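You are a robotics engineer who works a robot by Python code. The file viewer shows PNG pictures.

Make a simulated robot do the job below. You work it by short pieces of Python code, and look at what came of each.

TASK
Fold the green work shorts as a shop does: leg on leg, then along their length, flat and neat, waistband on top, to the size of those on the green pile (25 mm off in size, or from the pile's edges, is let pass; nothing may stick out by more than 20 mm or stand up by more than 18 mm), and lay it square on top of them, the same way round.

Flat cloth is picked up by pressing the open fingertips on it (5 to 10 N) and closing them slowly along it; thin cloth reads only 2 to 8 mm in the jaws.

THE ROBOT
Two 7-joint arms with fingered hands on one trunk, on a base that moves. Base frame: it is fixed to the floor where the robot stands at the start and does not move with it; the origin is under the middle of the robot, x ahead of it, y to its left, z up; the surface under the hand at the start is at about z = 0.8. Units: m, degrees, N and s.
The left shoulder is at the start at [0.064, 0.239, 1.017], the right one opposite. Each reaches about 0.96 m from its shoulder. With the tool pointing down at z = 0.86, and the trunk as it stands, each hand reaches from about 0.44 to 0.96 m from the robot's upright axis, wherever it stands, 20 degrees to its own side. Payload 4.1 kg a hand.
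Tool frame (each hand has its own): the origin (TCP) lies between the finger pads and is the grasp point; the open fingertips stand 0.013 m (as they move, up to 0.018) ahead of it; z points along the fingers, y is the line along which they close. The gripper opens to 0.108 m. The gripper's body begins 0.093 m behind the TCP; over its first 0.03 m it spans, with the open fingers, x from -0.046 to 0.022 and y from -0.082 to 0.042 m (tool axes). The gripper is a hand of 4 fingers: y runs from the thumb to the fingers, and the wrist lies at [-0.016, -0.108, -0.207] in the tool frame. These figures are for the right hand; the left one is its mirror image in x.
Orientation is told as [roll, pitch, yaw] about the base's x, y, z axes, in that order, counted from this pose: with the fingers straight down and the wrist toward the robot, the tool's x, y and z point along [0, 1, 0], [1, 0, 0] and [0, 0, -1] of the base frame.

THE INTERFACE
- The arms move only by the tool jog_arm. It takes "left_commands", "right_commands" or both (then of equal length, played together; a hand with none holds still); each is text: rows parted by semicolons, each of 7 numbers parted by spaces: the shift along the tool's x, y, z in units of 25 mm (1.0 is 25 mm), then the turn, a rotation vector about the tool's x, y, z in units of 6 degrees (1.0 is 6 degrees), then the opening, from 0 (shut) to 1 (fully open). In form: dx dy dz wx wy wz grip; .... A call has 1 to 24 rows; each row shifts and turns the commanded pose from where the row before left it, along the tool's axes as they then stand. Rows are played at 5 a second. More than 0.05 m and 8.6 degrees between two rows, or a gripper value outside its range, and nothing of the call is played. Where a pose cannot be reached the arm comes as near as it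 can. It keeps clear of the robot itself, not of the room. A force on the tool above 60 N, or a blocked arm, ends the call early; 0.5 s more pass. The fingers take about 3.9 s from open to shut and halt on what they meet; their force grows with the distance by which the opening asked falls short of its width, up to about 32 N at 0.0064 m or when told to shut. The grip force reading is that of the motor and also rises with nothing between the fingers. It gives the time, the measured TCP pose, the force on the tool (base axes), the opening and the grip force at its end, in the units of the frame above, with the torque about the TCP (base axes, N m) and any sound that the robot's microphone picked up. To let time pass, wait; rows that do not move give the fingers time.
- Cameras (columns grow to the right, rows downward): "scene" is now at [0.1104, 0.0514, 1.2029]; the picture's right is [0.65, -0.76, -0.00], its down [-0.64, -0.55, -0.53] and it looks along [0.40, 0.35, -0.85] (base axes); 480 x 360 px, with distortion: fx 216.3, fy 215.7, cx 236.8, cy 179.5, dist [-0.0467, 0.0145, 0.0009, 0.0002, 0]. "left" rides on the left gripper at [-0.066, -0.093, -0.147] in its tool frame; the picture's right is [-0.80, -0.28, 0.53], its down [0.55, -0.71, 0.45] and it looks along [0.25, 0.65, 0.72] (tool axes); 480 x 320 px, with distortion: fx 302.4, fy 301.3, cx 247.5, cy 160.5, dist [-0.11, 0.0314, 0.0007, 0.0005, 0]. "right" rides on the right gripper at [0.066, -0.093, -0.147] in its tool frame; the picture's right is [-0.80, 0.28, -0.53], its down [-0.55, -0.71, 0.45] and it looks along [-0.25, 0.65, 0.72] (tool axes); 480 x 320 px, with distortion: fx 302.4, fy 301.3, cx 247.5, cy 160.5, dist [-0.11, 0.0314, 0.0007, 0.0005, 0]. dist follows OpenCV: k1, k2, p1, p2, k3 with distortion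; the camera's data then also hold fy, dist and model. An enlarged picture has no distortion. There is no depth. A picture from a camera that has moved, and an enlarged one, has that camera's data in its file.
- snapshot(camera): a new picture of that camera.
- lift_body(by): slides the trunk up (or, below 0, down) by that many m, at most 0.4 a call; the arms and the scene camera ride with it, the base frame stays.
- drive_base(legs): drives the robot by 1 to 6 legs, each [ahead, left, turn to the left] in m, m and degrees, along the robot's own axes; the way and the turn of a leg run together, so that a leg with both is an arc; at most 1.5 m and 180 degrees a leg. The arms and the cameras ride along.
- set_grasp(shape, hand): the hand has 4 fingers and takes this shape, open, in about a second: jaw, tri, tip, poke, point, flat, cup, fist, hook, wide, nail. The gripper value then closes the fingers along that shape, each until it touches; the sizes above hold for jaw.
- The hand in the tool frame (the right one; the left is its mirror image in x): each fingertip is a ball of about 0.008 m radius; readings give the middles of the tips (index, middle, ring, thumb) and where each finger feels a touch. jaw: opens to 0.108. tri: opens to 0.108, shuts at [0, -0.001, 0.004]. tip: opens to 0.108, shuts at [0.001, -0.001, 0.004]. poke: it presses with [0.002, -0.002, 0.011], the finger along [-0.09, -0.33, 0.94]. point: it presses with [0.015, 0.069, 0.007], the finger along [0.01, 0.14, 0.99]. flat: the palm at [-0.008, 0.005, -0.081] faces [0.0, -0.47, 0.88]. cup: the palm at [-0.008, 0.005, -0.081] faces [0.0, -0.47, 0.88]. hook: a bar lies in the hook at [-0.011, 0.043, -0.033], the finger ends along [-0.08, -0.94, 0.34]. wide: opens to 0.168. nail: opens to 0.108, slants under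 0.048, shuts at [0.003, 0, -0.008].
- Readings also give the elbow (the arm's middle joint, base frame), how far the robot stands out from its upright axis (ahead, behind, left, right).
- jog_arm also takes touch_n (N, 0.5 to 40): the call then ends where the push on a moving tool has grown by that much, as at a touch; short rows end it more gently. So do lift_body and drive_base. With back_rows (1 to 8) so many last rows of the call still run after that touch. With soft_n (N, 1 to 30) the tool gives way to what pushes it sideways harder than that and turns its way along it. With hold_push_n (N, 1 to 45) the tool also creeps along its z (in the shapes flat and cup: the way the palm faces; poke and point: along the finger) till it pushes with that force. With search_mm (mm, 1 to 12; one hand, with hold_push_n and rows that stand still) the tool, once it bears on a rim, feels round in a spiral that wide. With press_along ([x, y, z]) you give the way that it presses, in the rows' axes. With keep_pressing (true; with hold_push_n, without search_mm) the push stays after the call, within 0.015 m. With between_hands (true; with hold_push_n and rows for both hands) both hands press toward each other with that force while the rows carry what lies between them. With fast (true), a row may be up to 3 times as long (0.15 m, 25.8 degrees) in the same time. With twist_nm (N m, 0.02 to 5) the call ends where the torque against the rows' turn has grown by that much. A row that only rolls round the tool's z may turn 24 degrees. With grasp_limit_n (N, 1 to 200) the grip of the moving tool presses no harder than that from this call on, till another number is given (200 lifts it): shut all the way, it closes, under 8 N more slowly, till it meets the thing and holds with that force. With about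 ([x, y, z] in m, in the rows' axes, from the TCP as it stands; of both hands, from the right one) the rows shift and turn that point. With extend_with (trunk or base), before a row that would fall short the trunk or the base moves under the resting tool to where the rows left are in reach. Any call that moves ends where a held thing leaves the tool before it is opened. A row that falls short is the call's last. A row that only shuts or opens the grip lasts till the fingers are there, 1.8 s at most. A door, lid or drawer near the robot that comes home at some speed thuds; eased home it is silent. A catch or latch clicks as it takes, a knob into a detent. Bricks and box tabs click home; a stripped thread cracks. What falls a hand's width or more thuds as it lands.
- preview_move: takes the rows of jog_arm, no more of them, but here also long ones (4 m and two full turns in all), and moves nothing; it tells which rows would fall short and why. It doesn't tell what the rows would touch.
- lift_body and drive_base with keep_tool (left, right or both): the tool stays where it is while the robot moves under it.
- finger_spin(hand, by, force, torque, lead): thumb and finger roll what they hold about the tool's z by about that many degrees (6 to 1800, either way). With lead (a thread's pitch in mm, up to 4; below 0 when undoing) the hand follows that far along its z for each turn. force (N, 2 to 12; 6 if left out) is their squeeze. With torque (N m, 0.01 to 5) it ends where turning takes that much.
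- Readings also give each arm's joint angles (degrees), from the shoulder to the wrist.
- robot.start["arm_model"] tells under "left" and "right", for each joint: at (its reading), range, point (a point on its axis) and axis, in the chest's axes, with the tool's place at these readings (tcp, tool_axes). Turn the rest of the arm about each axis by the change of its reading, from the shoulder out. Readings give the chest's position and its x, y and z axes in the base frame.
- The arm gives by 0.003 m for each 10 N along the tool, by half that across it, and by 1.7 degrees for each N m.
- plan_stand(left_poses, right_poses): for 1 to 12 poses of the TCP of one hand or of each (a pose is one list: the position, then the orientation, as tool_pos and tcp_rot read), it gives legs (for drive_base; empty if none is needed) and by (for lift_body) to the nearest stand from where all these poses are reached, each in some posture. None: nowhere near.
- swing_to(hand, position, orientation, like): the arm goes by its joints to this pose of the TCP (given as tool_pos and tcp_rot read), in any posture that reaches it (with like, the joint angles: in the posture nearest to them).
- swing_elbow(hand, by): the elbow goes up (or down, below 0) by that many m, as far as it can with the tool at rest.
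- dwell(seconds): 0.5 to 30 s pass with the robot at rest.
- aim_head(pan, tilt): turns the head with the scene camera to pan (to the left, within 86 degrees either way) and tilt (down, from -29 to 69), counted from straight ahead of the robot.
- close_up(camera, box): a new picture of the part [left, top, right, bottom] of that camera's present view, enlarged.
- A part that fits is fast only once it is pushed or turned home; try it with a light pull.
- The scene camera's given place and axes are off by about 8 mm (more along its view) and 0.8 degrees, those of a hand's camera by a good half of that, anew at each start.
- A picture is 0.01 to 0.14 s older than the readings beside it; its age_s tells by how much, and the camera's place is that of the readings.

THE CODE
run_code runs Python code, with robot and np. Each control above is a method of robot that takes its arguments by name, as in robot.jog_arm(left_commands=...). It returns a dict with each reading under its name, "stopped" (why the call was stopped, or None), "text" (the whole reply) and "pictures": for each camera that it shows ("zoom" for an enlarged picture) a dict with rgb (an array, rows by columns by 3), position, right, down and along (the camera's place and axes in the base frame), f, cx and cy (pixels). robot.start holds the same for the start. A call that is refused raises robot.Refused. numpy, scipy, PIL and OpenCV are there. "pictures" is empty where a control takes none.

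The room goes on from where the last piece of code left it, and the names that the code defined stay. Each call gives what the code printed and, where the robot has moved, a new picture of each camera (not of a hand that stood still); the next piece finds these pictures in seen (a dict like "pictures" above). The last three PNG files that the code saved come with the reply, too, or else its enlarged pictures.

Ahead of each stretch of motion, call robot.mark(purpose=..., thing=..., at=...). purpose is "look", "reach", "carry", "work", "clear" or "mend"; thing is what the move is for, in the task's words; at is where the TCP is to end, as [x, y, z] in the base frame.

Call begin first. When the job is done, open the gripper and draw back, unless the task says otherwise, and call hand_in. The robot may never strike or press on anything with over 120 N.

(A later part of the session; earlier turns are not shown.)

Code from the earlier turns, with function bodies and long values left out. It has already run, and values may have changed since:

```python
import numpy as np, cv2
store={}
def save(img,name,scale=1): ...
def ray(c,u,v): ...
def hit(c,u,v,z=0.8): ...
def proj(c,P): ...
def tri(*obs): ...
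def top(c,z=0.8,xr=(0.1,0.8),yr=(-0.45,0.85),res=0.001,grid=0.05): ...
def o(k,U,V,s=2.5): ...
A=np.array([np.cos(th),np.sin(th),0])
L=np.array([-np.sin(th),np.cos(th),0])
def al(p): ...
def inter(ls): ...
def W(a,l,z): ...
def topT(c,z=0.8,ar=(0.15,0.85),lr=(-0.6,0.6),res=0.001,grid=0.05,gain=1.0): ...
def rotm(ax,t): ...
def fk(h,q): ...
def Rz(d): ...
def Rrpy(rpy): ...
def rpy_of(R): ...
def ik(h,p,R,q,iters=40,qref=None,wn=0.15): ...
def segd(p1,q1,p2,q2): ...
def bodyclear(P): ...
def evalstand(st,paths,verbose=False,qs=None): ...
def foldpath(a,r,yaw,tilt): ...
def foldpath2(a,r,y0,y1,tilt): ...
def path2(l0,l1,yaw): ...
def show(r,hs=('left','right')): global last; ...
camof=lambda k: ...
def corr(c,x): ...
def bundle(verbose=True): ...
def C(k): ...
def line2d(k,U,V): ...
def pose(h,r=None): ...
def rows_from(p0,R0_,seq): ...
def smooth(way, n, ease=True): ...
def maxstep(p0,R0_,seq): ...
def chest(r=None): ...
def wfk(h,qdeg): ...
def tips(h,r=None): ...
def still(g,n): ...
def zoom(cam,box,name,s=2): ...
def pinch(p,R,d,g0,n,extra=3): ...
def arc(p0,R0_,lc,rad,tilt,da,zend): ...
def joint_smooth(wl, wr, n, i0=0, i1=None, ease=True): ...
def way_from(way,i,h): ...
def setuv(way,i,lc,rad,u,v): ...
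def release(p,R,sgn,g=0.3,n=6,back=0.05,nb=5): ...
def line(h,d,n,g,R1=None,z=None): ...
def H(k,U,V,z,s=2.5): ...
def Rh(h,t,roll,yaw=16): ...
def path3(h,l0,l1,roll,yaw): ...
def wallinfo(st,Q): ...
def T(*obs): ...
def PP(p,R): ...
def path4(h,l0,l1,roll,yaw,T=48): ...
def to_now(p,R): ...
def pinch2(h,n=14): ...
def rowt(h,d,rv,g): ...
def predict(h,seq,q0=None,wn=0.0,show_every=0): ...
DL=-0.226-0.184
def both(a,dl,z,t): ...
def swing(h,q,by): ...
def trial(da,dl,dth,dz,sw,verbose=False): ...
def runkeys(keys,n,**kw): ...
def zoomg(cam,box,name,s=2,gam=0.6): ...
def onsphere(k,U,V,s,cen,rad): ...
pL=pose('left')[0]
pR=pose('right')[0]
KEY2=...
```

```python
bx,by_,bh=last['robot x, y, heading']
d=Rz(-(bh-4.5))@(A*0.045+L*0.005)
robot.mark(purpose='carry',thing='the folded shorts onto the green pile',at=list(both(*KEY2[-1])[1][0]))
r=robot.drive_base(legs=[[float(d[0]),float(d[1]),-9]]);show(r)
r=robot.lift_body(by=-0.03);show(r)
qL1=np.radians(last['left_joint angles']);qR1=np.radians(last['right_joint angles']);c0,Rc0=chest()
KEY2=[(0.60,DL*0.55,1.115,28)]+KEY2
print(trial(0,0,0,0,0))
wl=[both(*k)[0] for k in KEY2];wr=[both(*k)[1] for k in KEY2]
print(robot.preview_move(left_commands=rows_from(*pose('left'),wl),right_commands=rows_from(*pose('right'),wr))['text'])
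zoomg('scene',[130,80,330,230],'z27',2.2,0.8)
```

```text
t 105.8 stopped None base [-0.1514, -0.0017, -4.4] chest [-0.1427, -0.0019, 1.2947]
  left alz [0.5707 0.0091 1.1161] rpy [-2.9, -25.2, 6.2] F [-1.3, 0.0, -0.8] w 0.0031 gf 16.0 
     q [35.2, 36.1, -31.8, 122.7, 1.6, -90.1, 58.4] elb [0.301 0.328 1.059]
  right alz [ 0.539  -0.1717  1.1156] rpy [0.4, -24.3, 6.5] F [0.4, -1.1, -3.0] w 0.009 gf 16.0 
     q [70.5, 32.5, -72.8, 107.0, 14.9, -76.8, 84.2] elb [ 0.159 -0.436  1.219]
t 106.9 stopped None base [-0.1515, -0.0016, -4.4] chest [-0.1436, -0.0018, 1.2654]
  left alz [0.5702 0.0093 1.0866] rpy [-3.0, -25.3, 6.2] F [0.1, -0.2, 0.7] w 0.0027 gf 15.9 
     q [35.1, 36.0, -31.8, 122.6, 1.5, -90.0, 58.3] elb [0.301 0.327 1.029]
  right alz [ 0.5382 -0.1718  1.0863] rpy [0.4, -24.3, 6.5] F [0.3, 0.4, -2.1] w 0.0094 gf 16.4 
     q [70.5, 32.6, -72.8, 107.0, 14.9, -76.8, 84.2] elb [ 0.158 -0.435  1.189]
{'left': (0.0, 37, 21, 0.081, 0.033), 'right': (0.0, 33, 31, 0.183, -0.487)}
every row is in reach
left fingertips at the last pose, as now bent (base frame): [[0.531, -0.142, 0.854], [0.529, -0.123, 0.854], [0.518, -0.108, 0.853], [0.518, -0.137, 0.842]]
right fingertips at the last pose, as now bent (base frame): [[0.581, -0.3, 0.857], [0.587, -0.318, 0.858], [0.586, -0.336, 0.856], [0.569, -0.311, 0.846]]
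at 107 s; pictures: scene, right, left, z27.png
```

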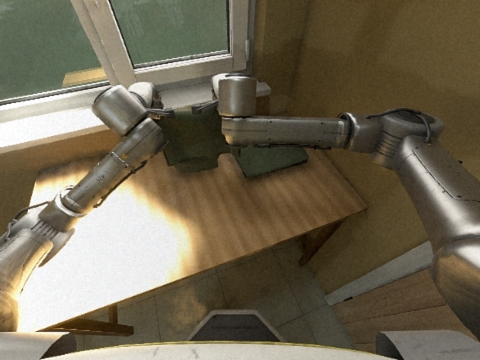

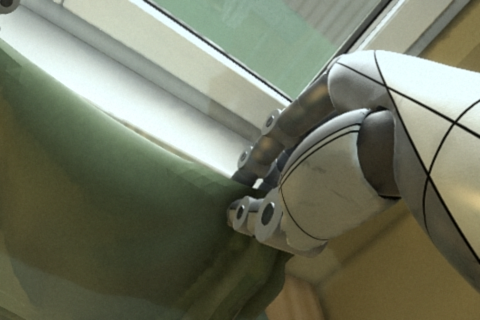

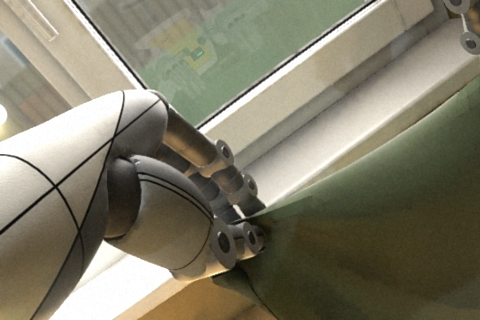

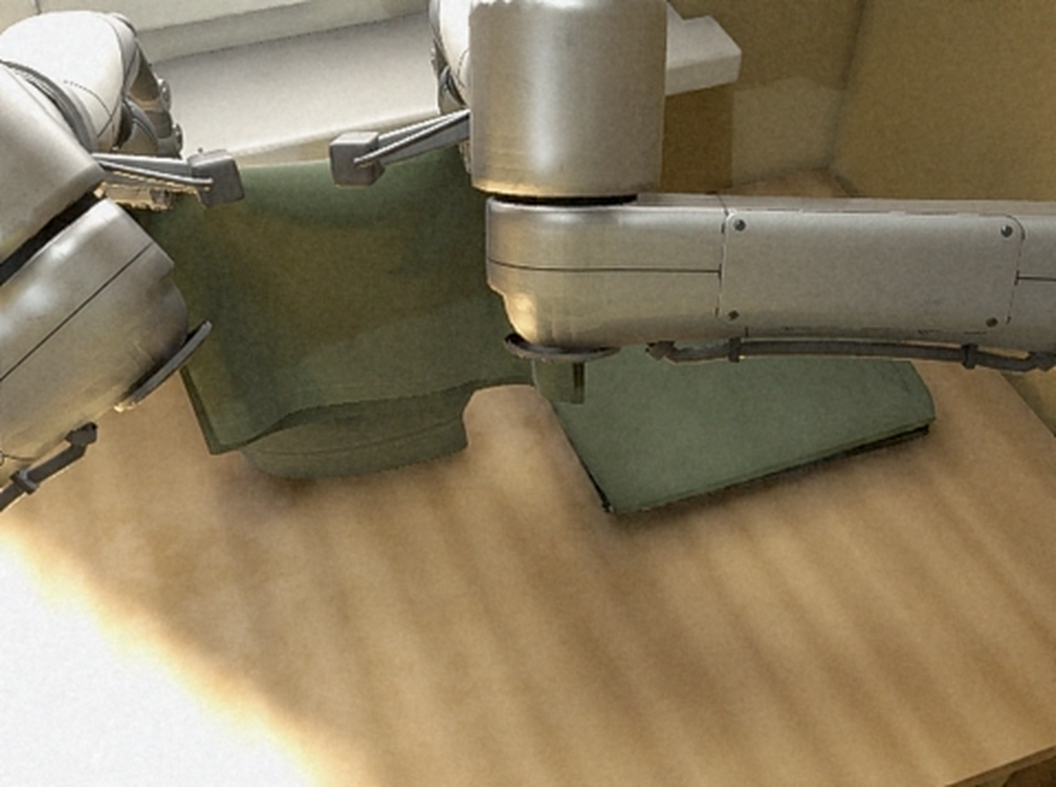

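```python
r=runkeys([(0.575,-0.17,1.112,25),(0.62,DL*0.62,1.118,29),(0.68,DL*0.87,1.116,33),(0.728,DL,1.105,36)],22)
zoomg('scene',[200,70,340,190],'z28',2.2,0.75)
```

```text
t 116.6 stopped None base [-0.1515, -0.0016, -4.4] chest [-0.1416, -0.0041, 1.264]
  left alz [ 0.7288 -0.2735  1.1037] rpy [-2.8, -38.8, 14.9] F [-1.4, -1.0, 0.7] w 0.0023 gf 15.7 
     q [70.6, 5.6, -50.3, 44.7, -17.0, -63.5, 84.1] elb [0.333 0.042 1.149]
  right alz [ 0.7292 -0.4576  1.1038] rpy [0.4, -38.0, 14.9] F [0.4, 0.0, -2.0] w 0.0094 gf 16.2 
     q [75.2, 32.3, -75.3, 43.9, 33.8, -7.0, 55.6] elb [ 0.171 -0.428  1.216]
at 117 s; pictures: scene, right, left, z28.png
```

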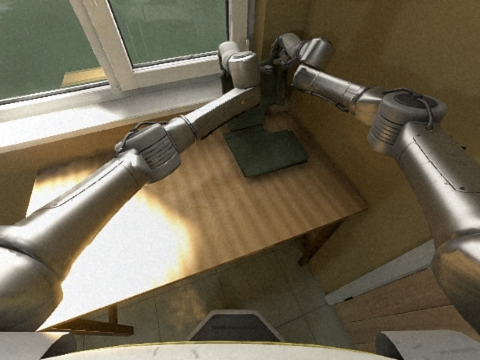

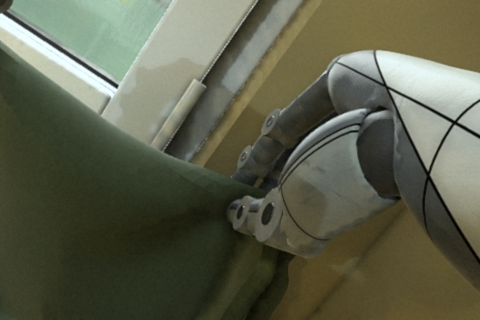

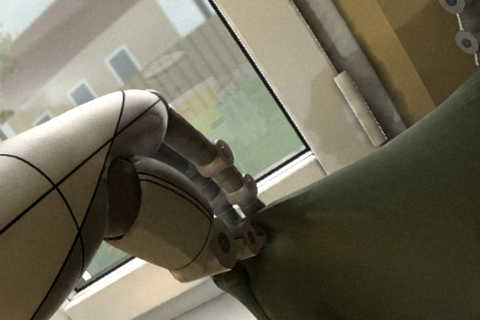

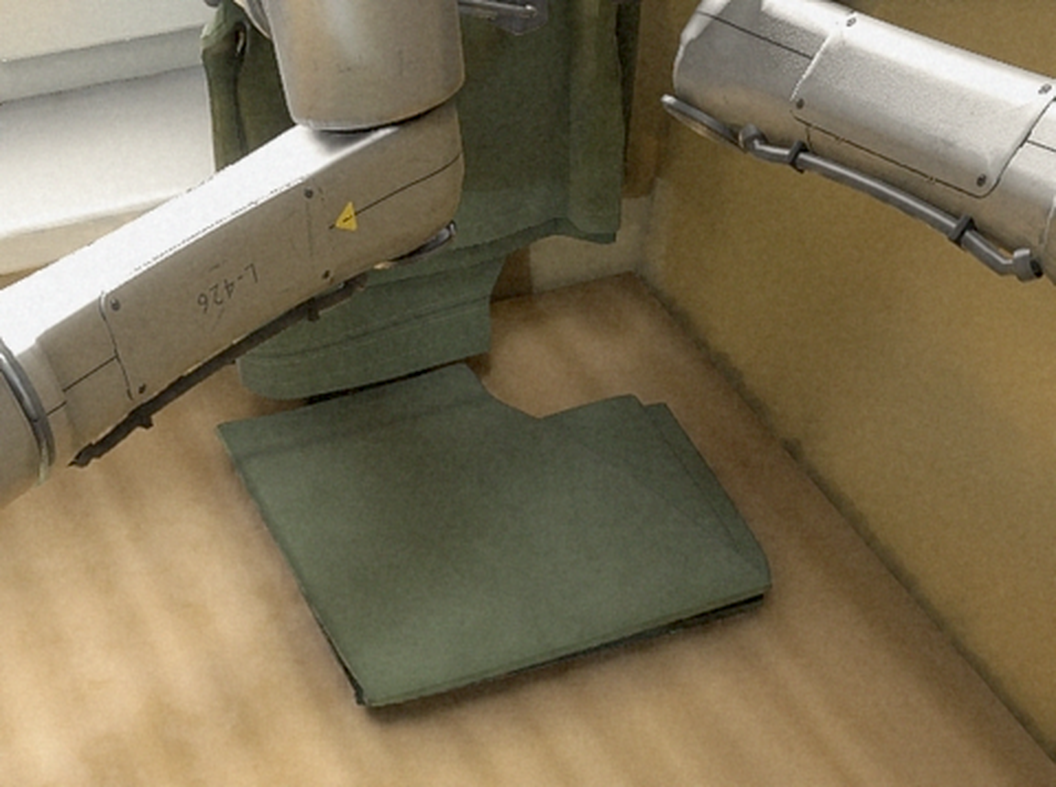

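```python
pL=pose('left')[0];pR=pose('right')[0]
for rad in [0.25,0.26,0.27]:
    print(rad,'waist right',onsphere('z28',490,352,2.2,pR,rad+0.003),'bow',onsphere('z28',285,399,2.2,pL,rad-0.008),'mid',onsphere('z28',390,381,2.2,pR*0.45+pL*0.55,rad))
print('outer hem',onsphere('z28',615,241,2.2,pR,0.214),'hem mid',onsphere('z28',480,262,2.2,pR,0.205))
print('pile FR',H('z28',467,365,0.829,2.2),'FL',H('z28',217,425,0.823,2.2),'NL',H('z28',370,703,0.827,2.2),'NR',H('z28',771,585,0.827,2.2))
zoomg('scene',[222,100,282,145],'z28b',2.2,0.7)
zoomg('left',[150,180,400,320],'lz28',2.2,0.6)
```

```text
0.25 waist right [ 0.669 -0.413  0.862] bow [ 0.661 -0.26   0.872] mid [ 0.663 -0.336  0.863]
0.26 waist right [ 0.687 -0.423  0.847] bow [ 0.678 -0.266  0.857] mid [ 0.68  -0.344  0.849]
0.27 waist right [ 0.702 -0.432  0.833] bow [ 0.693 -0.271  0.844] mid [ 0.694 -0.35   0.836]
outer hem [ 0.705 -0.522  0.901] hem mid [ 0.714 -0.422  0.902]
pile FR [ 0.6991 -0.4129  0.829 ] FL [ 0.7077 -0.2259  0.823 ] NL [ 0.4386 -0.231   0.827 ] NR [ 0.4368 -0.5021  0.827 ]
at 117 s; pictures: z28b.png, lz28.png
```

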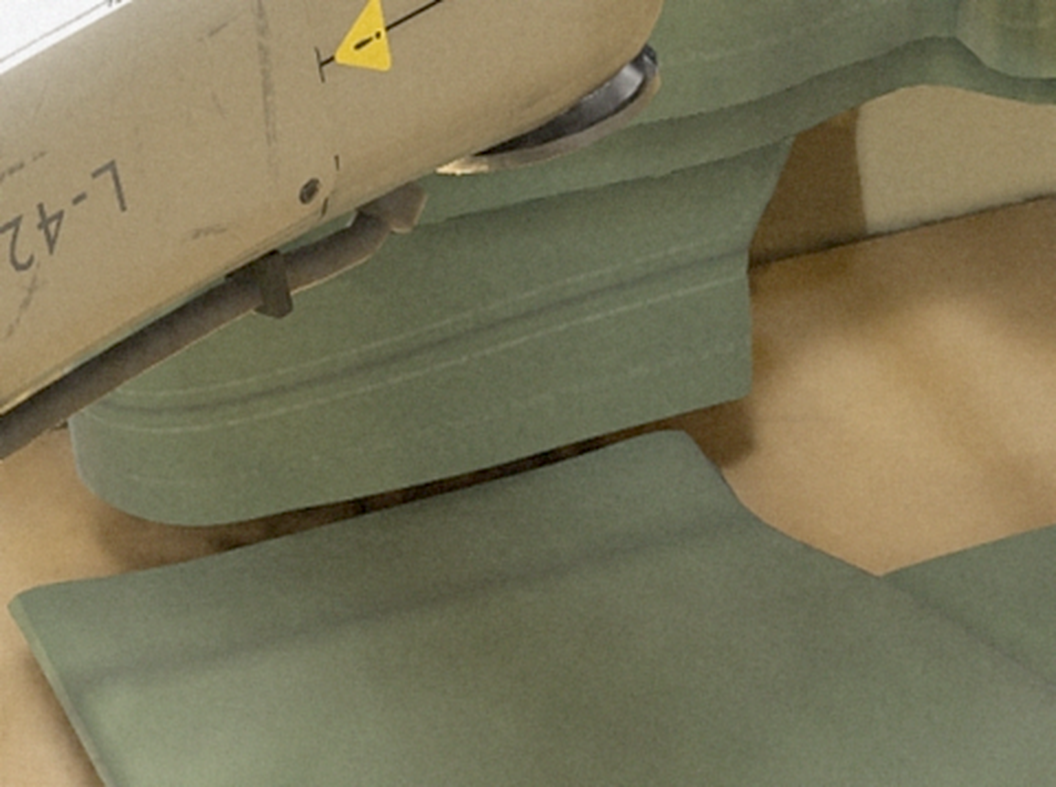

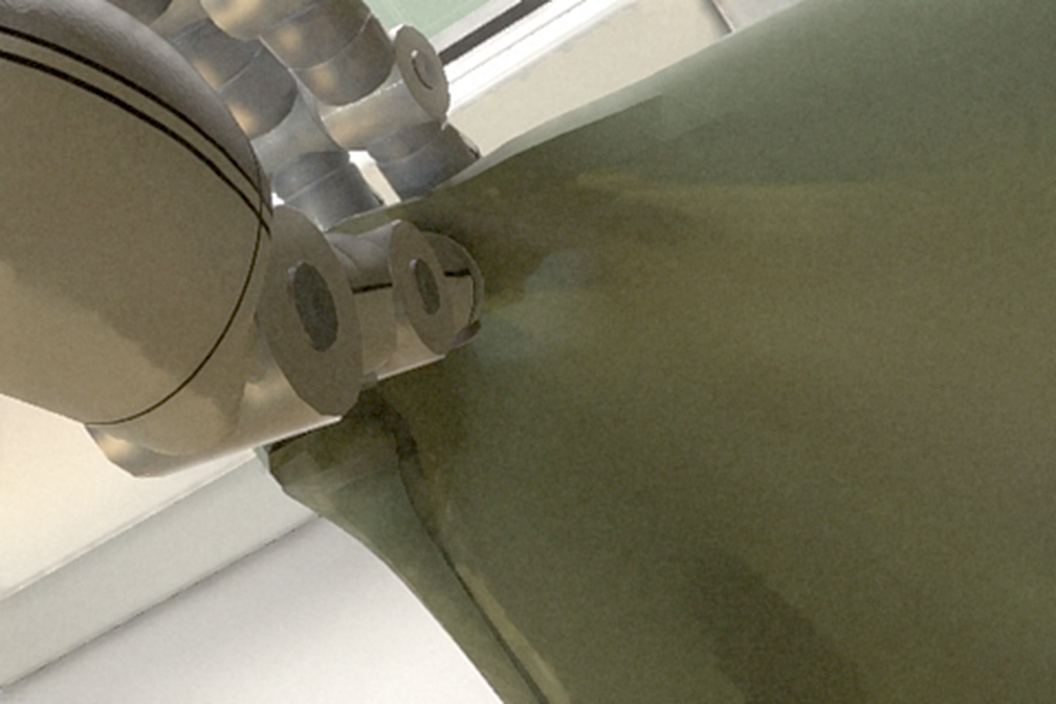

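```python
off=pR-W(0.5181,-0.0675,1.1157)
c26=C('z26');c26['position']=c26['position']+off
def T2(a,b):
    p,e=tri((c26,)+o('z26',*a,2.2)[1:],(C(b[0]),)+o(*b)[1:]);return (al(p)-al(pR)).round(3),al(p).round(3),np.round(e[0],4)
print('waist right corner',T2((663,603),('z28b',750,396,2.2)))
print('waist band line',T2((656,547),('z28b',748,251,2.2)))
print('outer hem low',T2((884,541),('z28',615,241,2.2)))
print('bow',T2((330,662),('z28b',215,525,2.2)))
```

```text
waist right corner (array([ 0.006,  0.016, -0.281]), array([ 0.735, -0.441,  0.823]), np.float64(0.0154))
waist band line (array([ 0.005,  0.019, -0.239]), array([ 0.734, -0.439,  0.865]), np.float64(0.0089))
outer hem low (array([-0.04 , -0.054, -0.192]), array([ 0.689, -0.512,  0.912]), np.float64(0.0011))
bow (array([ 0.054,  0.155, -0.329]), array([ 0.783, -0.303,  0.775]), np.float64(0.0092))
at 117 s; pictures: none, as the robot has not moved
```

```python
r=runkeys([(0.732,DL,1.079,36.5)],5)
zoomg('scene',[222,100,292,152],'z29b',2.2,0.7)
```

```text
t 118.9 stopped None base [-0.1515, -0.0016, -4.4] chest [-0.1415, -0.004, 1.264]
  left alz [ 0.7331 -0.2729  1.0783] rpy [-2.3, -39.8, 14.6] F [-1.0, -0.6, 0.6] w 0.0023 gf 16.0 
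     q [69.5, 4.7, -52.0, 41.0, -19.6, -60.6, 87.6] elb [0.329 0.04  1.141]
  right alz [ 0.7327 -0.458   1.0792] rpy [0.4, -38.4, 15.4] F [-1.1, 1.0, -1.9] w 0.0094 gf 16.2 
     q [73.8, 29.4, -74.8, 38.8, 34.2, -3.4, 53.5] elb [ 0.177 -0.414  1.201]
at 119 s; pictures: scene, right, left, z29b.png
```

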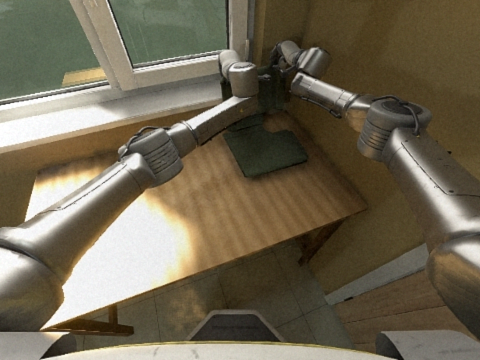

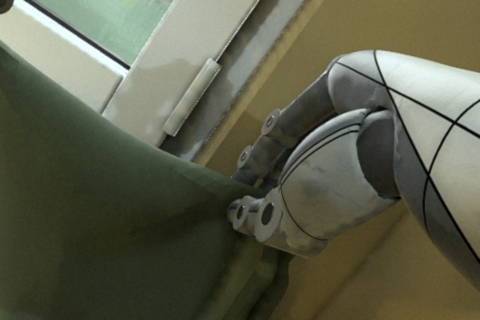

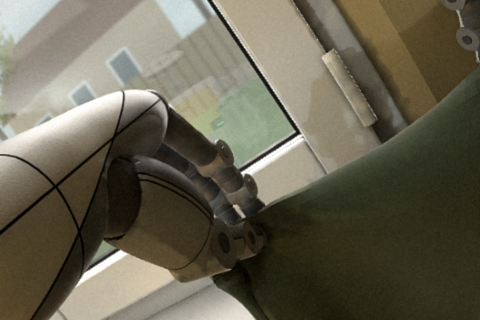

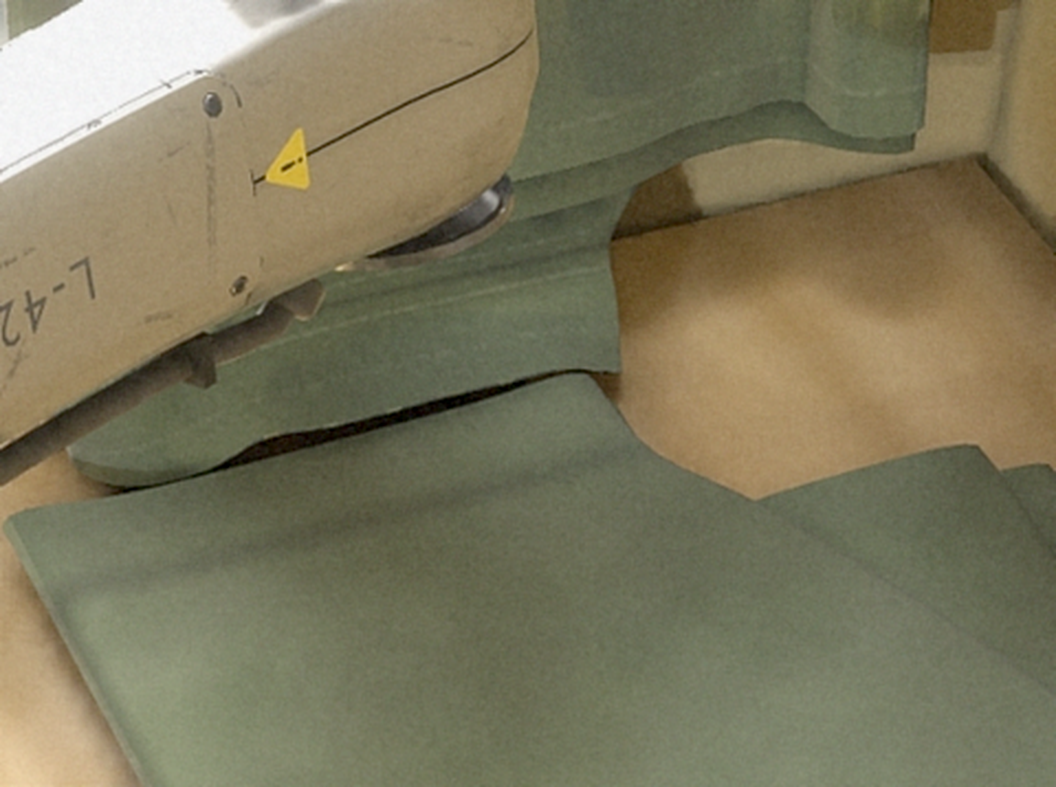

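```python
pL=pose('left')[0];pR=pose('right')[0]
for z in [0.80,0.81,0.82,0.83]:
    print(z,[H('z29b',U,V,z,2.2).round(3) for U,V in [(620,372),(400,408),(150,487)]],H('z28b',750,396,z+0.025,2.2).round(3))
zoomg('scene',[224,116,270,146],'z29c',2.2,0.6)
```

```text
0.8 [array([ 0.729, -0.441,  0.8  ]), array([ 0.738, -0.367,  0.8  ]), array([ 0.73 , -0.279,  0.8  ])] [ 0.711 -0.438  0.825]
0.81 [array([ 0.718, -0.434,  0.81 ]), array([ 0.727, -0.362,  0.81 ]), array([ 0.719, -0.275,  0.81 ])] [ 0.7   -0.431  0.835]
0.82 [array([ 0.707, -0.428,  0.82 ]), array([ 0.715, -0.356,  0.82 ]), array([ 0.708, -0.271,  0.82 ])] [ 0.688 -0.425  0.845]
0.83 [array([ 0.696, -0.422,  0.83 ]), array([ 0.704, -0.351,  0.83 ]), array([ 0.696, -0.267,  0.83 ])] [ 0.677 -0.418  0.855]
at 119 s; pictures: z29c.png
```

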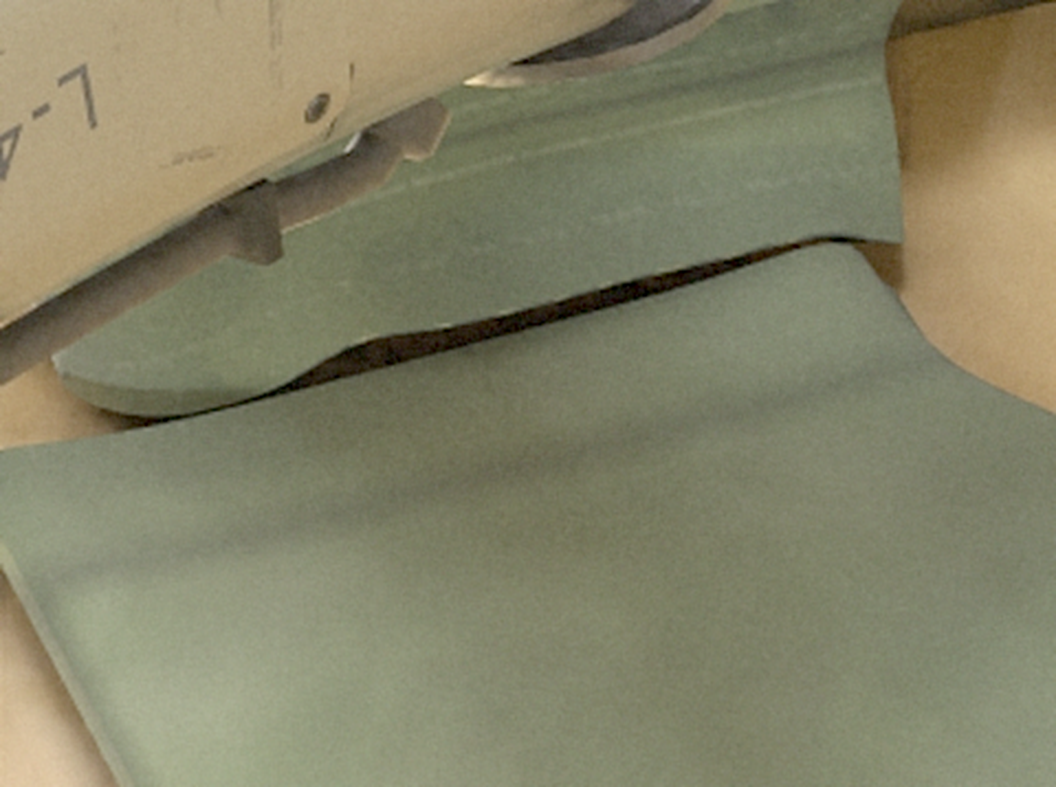

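```python
r=runkeys([(0.706,DL,1.078,37),(0.685,DL,1.065,37.5),(0.652,DL,1.033,38)],11)
zoomg('scene',[215,100,305,168],'z30',2.2,0.7)
```

```text
t 122.8 stopped None base [-0.1515, -0.0016, -4.4] chest [-0.1422, -0.0043, 1.2643]
  left alz [ 0.6527 -0.2723  1.0331] rpy [-2.9, -41.0, 15.0] F [1.5, 0.9, 0.6] w 0.0023 gf 16.6 
     q [59.2, 5.7, -54.5, 58.8, -26.6, -72.6, 89.0] elb [0.312 0.072 1.079]
  right alz [ 0.6514 -0.4569  1.0332] rpy [1.1, -39.8, 14.7] F [-0.6, 1.4, -1.4] w 0.0094 gf 15.9 
     q [54.3, 36.8, -51.9, 65.0, 9.9, -14.7, 56.8] elb [ 0.092 -0.472  1.114]
at 123 s; pictures: scene, right, left, z30.png
```

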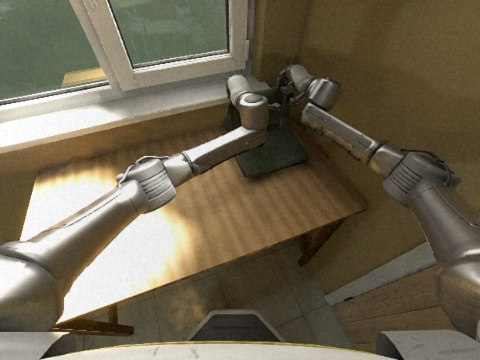

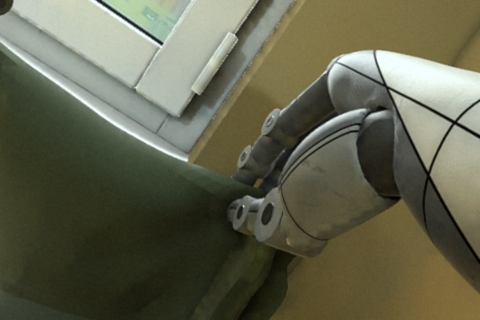

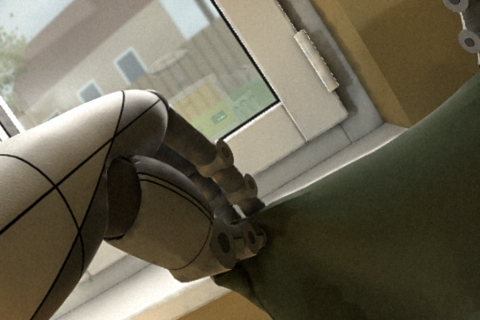

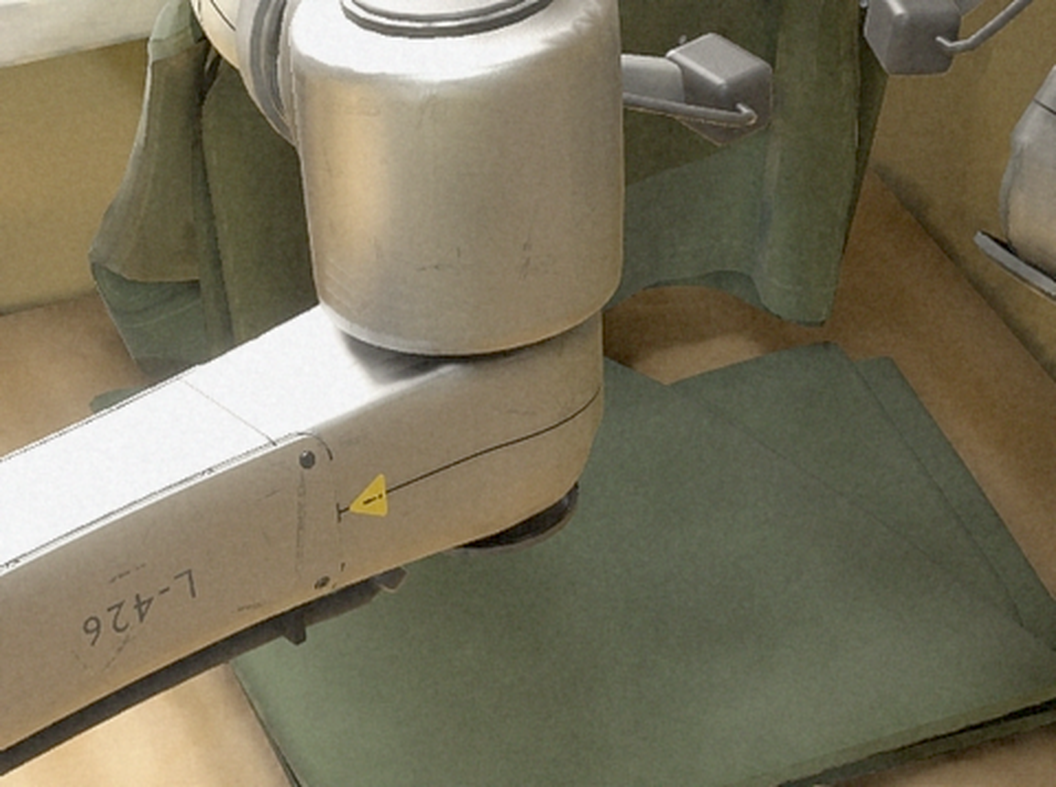

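```python
zoomg('scene',[212,98,256,142],'z30b',2.2,0.55)
def polyproj(k,P,s): return ((proj(C(k),np.array(P))+.5)*s-.5).round()
print(polyproj('z30b',[W(0.707,-0.2246,0.822),W(0.70,-0.24,0.83),W(0.74,-0.24,0.87),W(0.66,-0.24,0.87),W(0.66,-0.22,0.87),W(0.66,-0.23,1.03),W(0.70,-0.23,0.87),W(0.65,-0.26,0.845)],2.2))
```

```text
[[320. 648.]
 [385. 626.]
 [327. 403.]
 [433. 599.]
 [354. 619.]
 [364.  -4.]
 [340. 508.]
 [527. 686.]]
at 123 s; pictures: z30b.png
```

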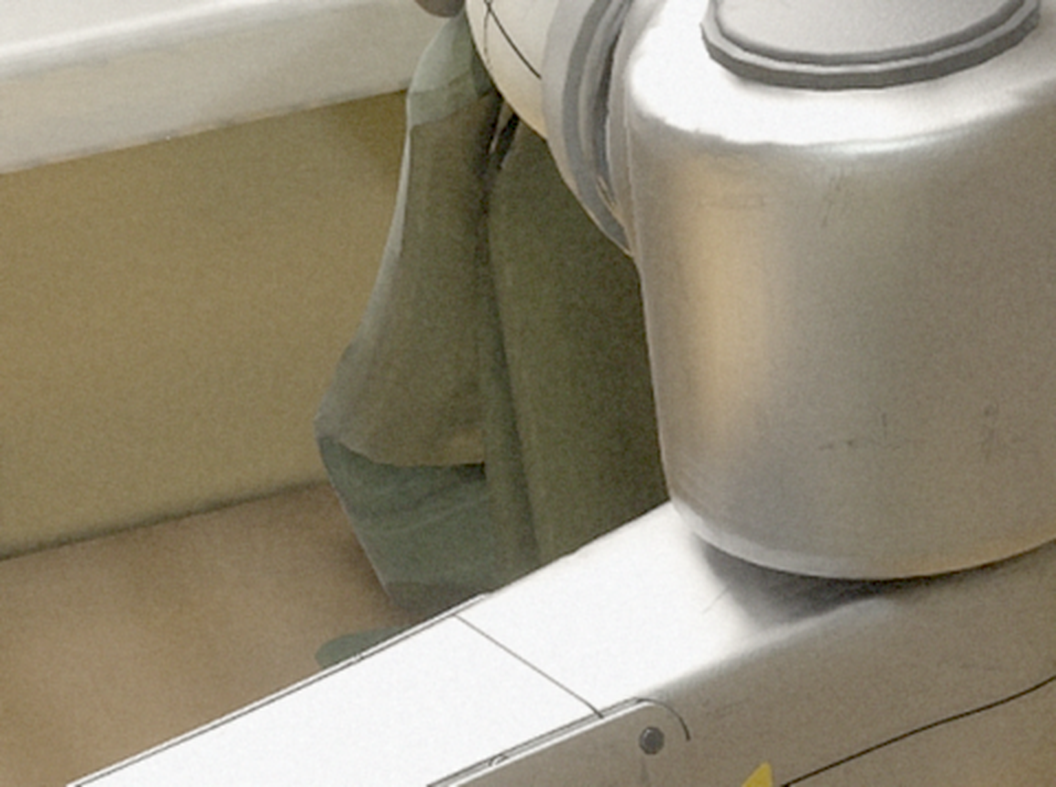

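```python
r=runkeys([(0.665,DL,1.043,38),(0.70,DL,1.044,38),(0.716,DL,1.036,38)],9)
zoomg('scene',[212,95,302,163],'z31',2.2,0.6)
```

```text
t 125.8 stopped None base [-0.1515, -0.0016, -4.4] chest [-0.1419, -0.0041, 1.2643]
  left alz [ 0.7173 -0.2737  1.0362] rpy [-2.9, -41.0, 15.0] F [-1.3, 0.8, 0.2] w 0.0023 gf 15.9 
     q [65.6, 3.9, -54.2, 41.3, -24.5, -60.6, 93.1] elb [0.319 0.045 1.115]
  right alz [ 0.7161 -0.4573  1.0367] rpy [0.4, -40.1, 15.2] F [0.1, -0.4, -0.7] w 0.0094 gf 15.3 
     q [64.9, 27.5, -59.3, 41.2, 19.4, -4.2, 52.1] elb [ 0.159 -0.414  1.148]
at 126 s; pictures: scene, right, left, z31.png
```

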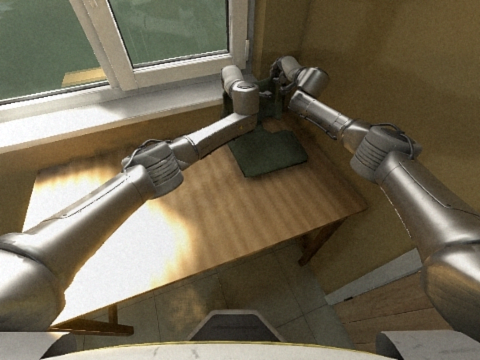

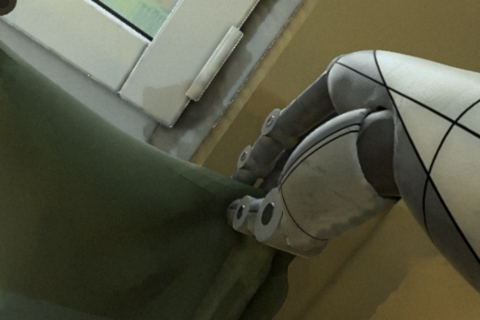

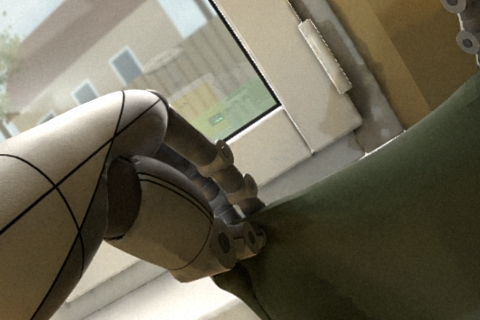

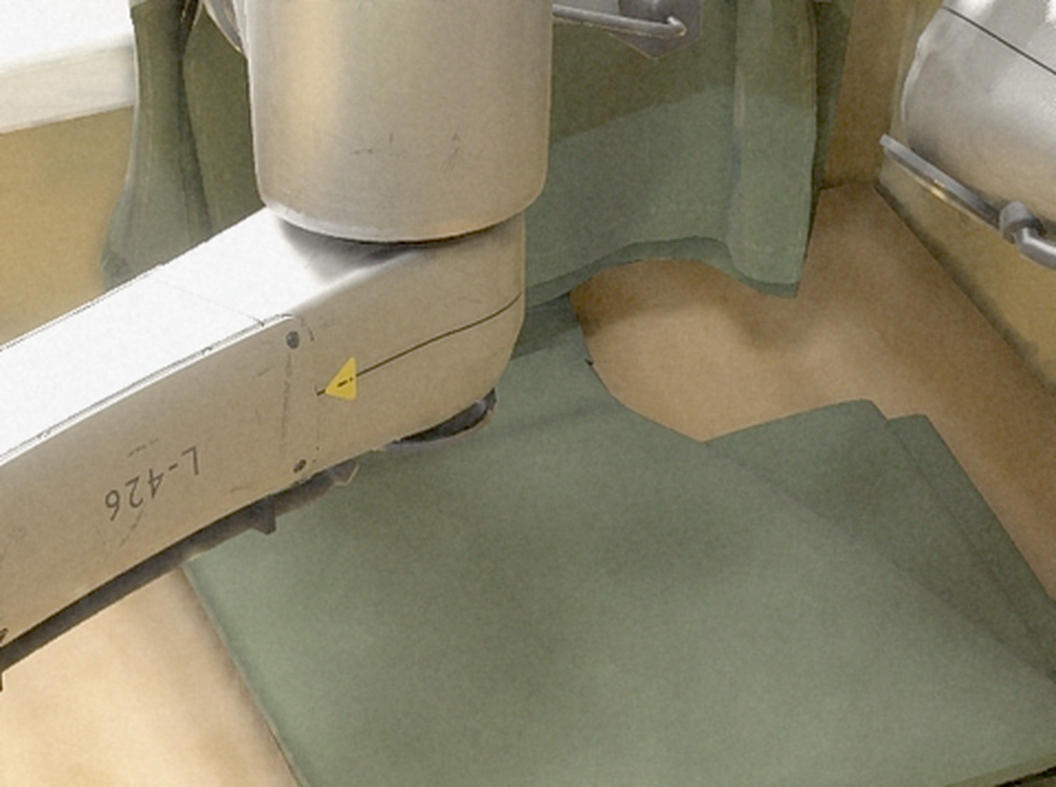

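```python
r=runkeys([(0.69,DL,1.022,38),(0.65,DL,1.003,39),(0.60,DL,0.977,40)],12)
zoomg('scene',[212,100,312,175],'z32',2.2,0.6)
```

```text
t 130.2 stopped None base [-0.1515, -0.0016, -4.4] chest [-0.1428, -0.0044, 1.2648]
  left alz [ 0.601  -0.272   0.9765] rpy [-2.3, -43.2, 14.5] F [1.8, 0.1, 1.0] w 0.0023 gf 16.0 
     q [52.8, 4.5, -60.0, 61.9, -33.4, -76.4, 94.5] elb [0.288 0.084 1.04 ]
  right alz [ 0.5998 -0.4577  0.9769] rpy [0.7, -41.9, 15.1] F [-1.0, 1.4, -2.2] w 0.009 gf 16.5 
     q [41.2, 34.7, -40.9, 71.8, 1.0, -13.4, 52.7] elb [ 0.039 -0.464  1.046]
at 130 s; pictures: scene, right, left, z32.png
```

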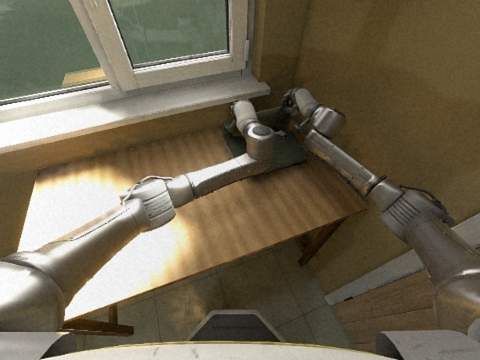

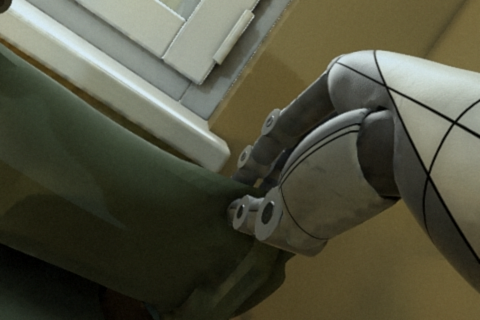

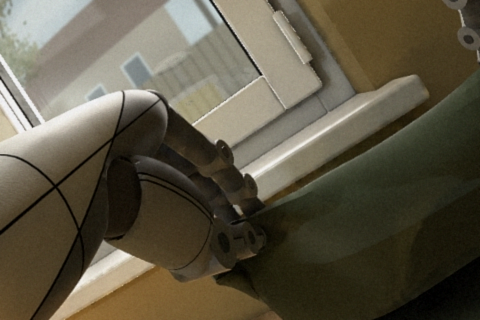

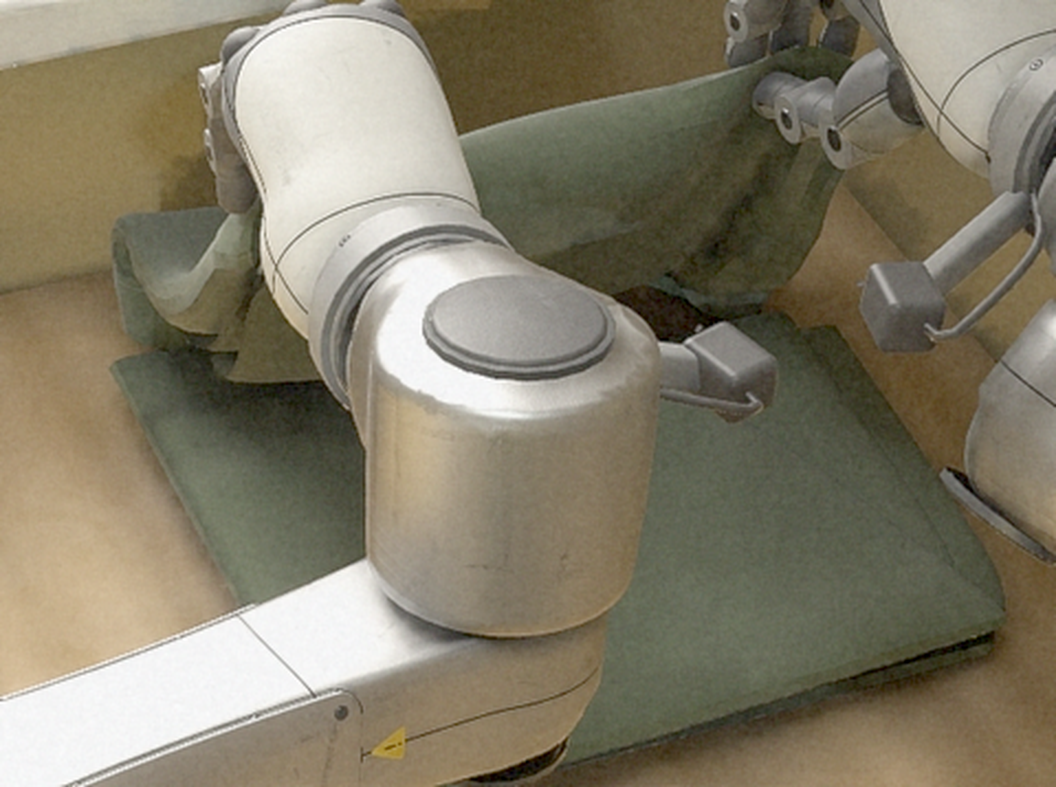

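```python
zoomg('right',[0,140,320,320],'rz32',2.2,0.45);zoomg('left',[200,130,480,320],'lz32',2.2,0.45);zoomg('scene',[218,112,258,146],'z32b',2.0,0.5)
```

```text
at 130 s; pictures: rz32.png, lz32.png, z32b.png
```

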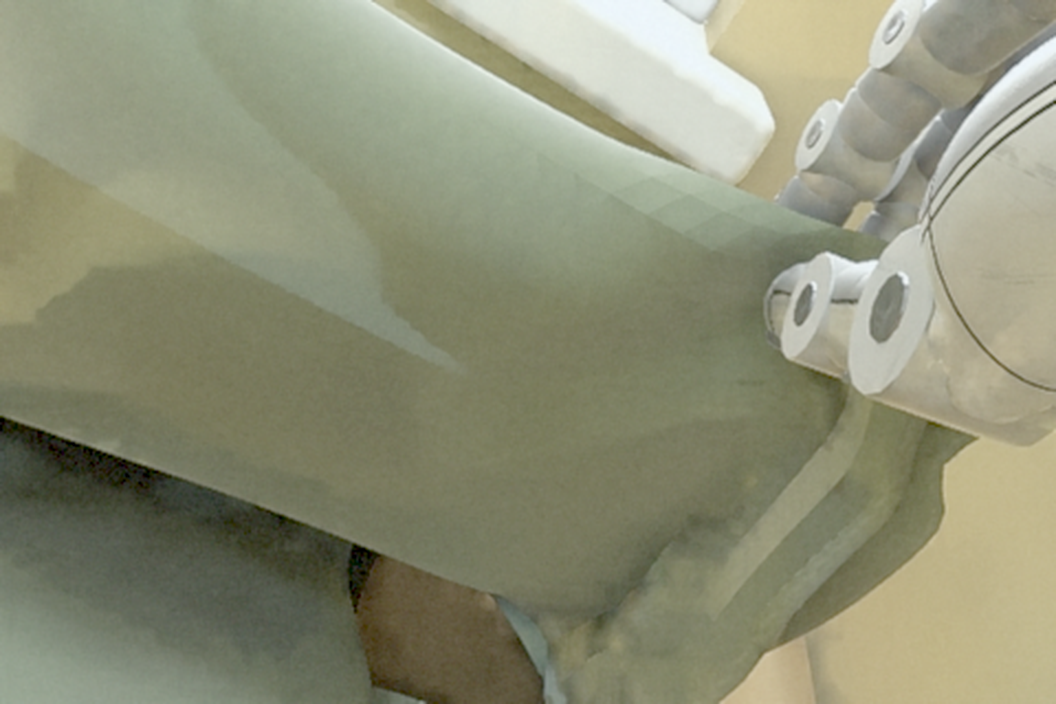

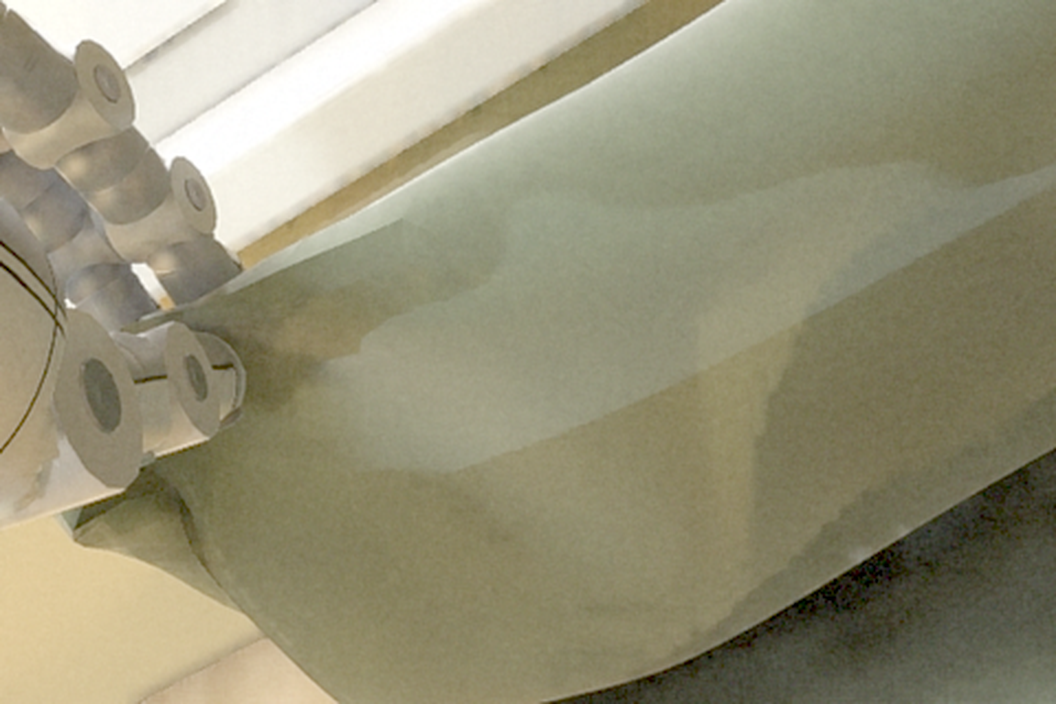

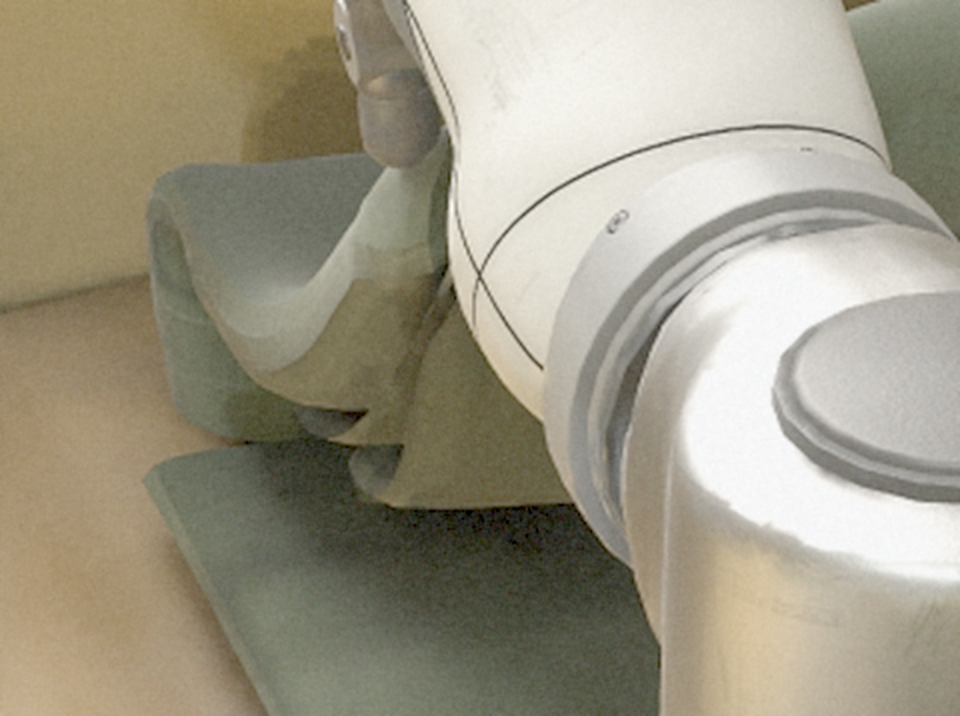

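```python
r=runkeys([(0.55,DL,0.945,41),(0.505,DL,0.908,43),(0.474,DL,0.878,44)],14)
zoomg('scene',[212,105,322,188],'z33',2.2,0.6)
zoomg('left',[100,60,480,320],'lz33',2.2,0.55);zoomg('right',[0,60,380,320],'rz33',2.2,0.55)
```

```text
t 134.5 stopped None base [-0.1515, -0.0016, -4.4] chest [-0.1443, -0.0045, 1.264]
  left alz [ 0.4757 -0.2741  0.8773] rpy [-2.9, -47.3, 14.8] F [-0.8, 0.5, 0.8] w 0.0023 gf 16.1 
     q [40.8, -0.8, -70.4, 62.1, -47.0, -84.8, 104.9] elb [0.222 0.09  0.976]
  right alz [ 0.4734 -0.4571  0.8789] rpy [0.3, -45.7, 15.3] F [0.9, 0.6, -0.7] w 0.009 gf 16.6 
     q [17.2, 30.2, -26.1, 82.5, -11.7, -4.4, 46.7] elb [-0.087 -0.421  0.951]
at 135 s; pictures: scene, right, left, z33.png, lz33.png, rz33.png
```

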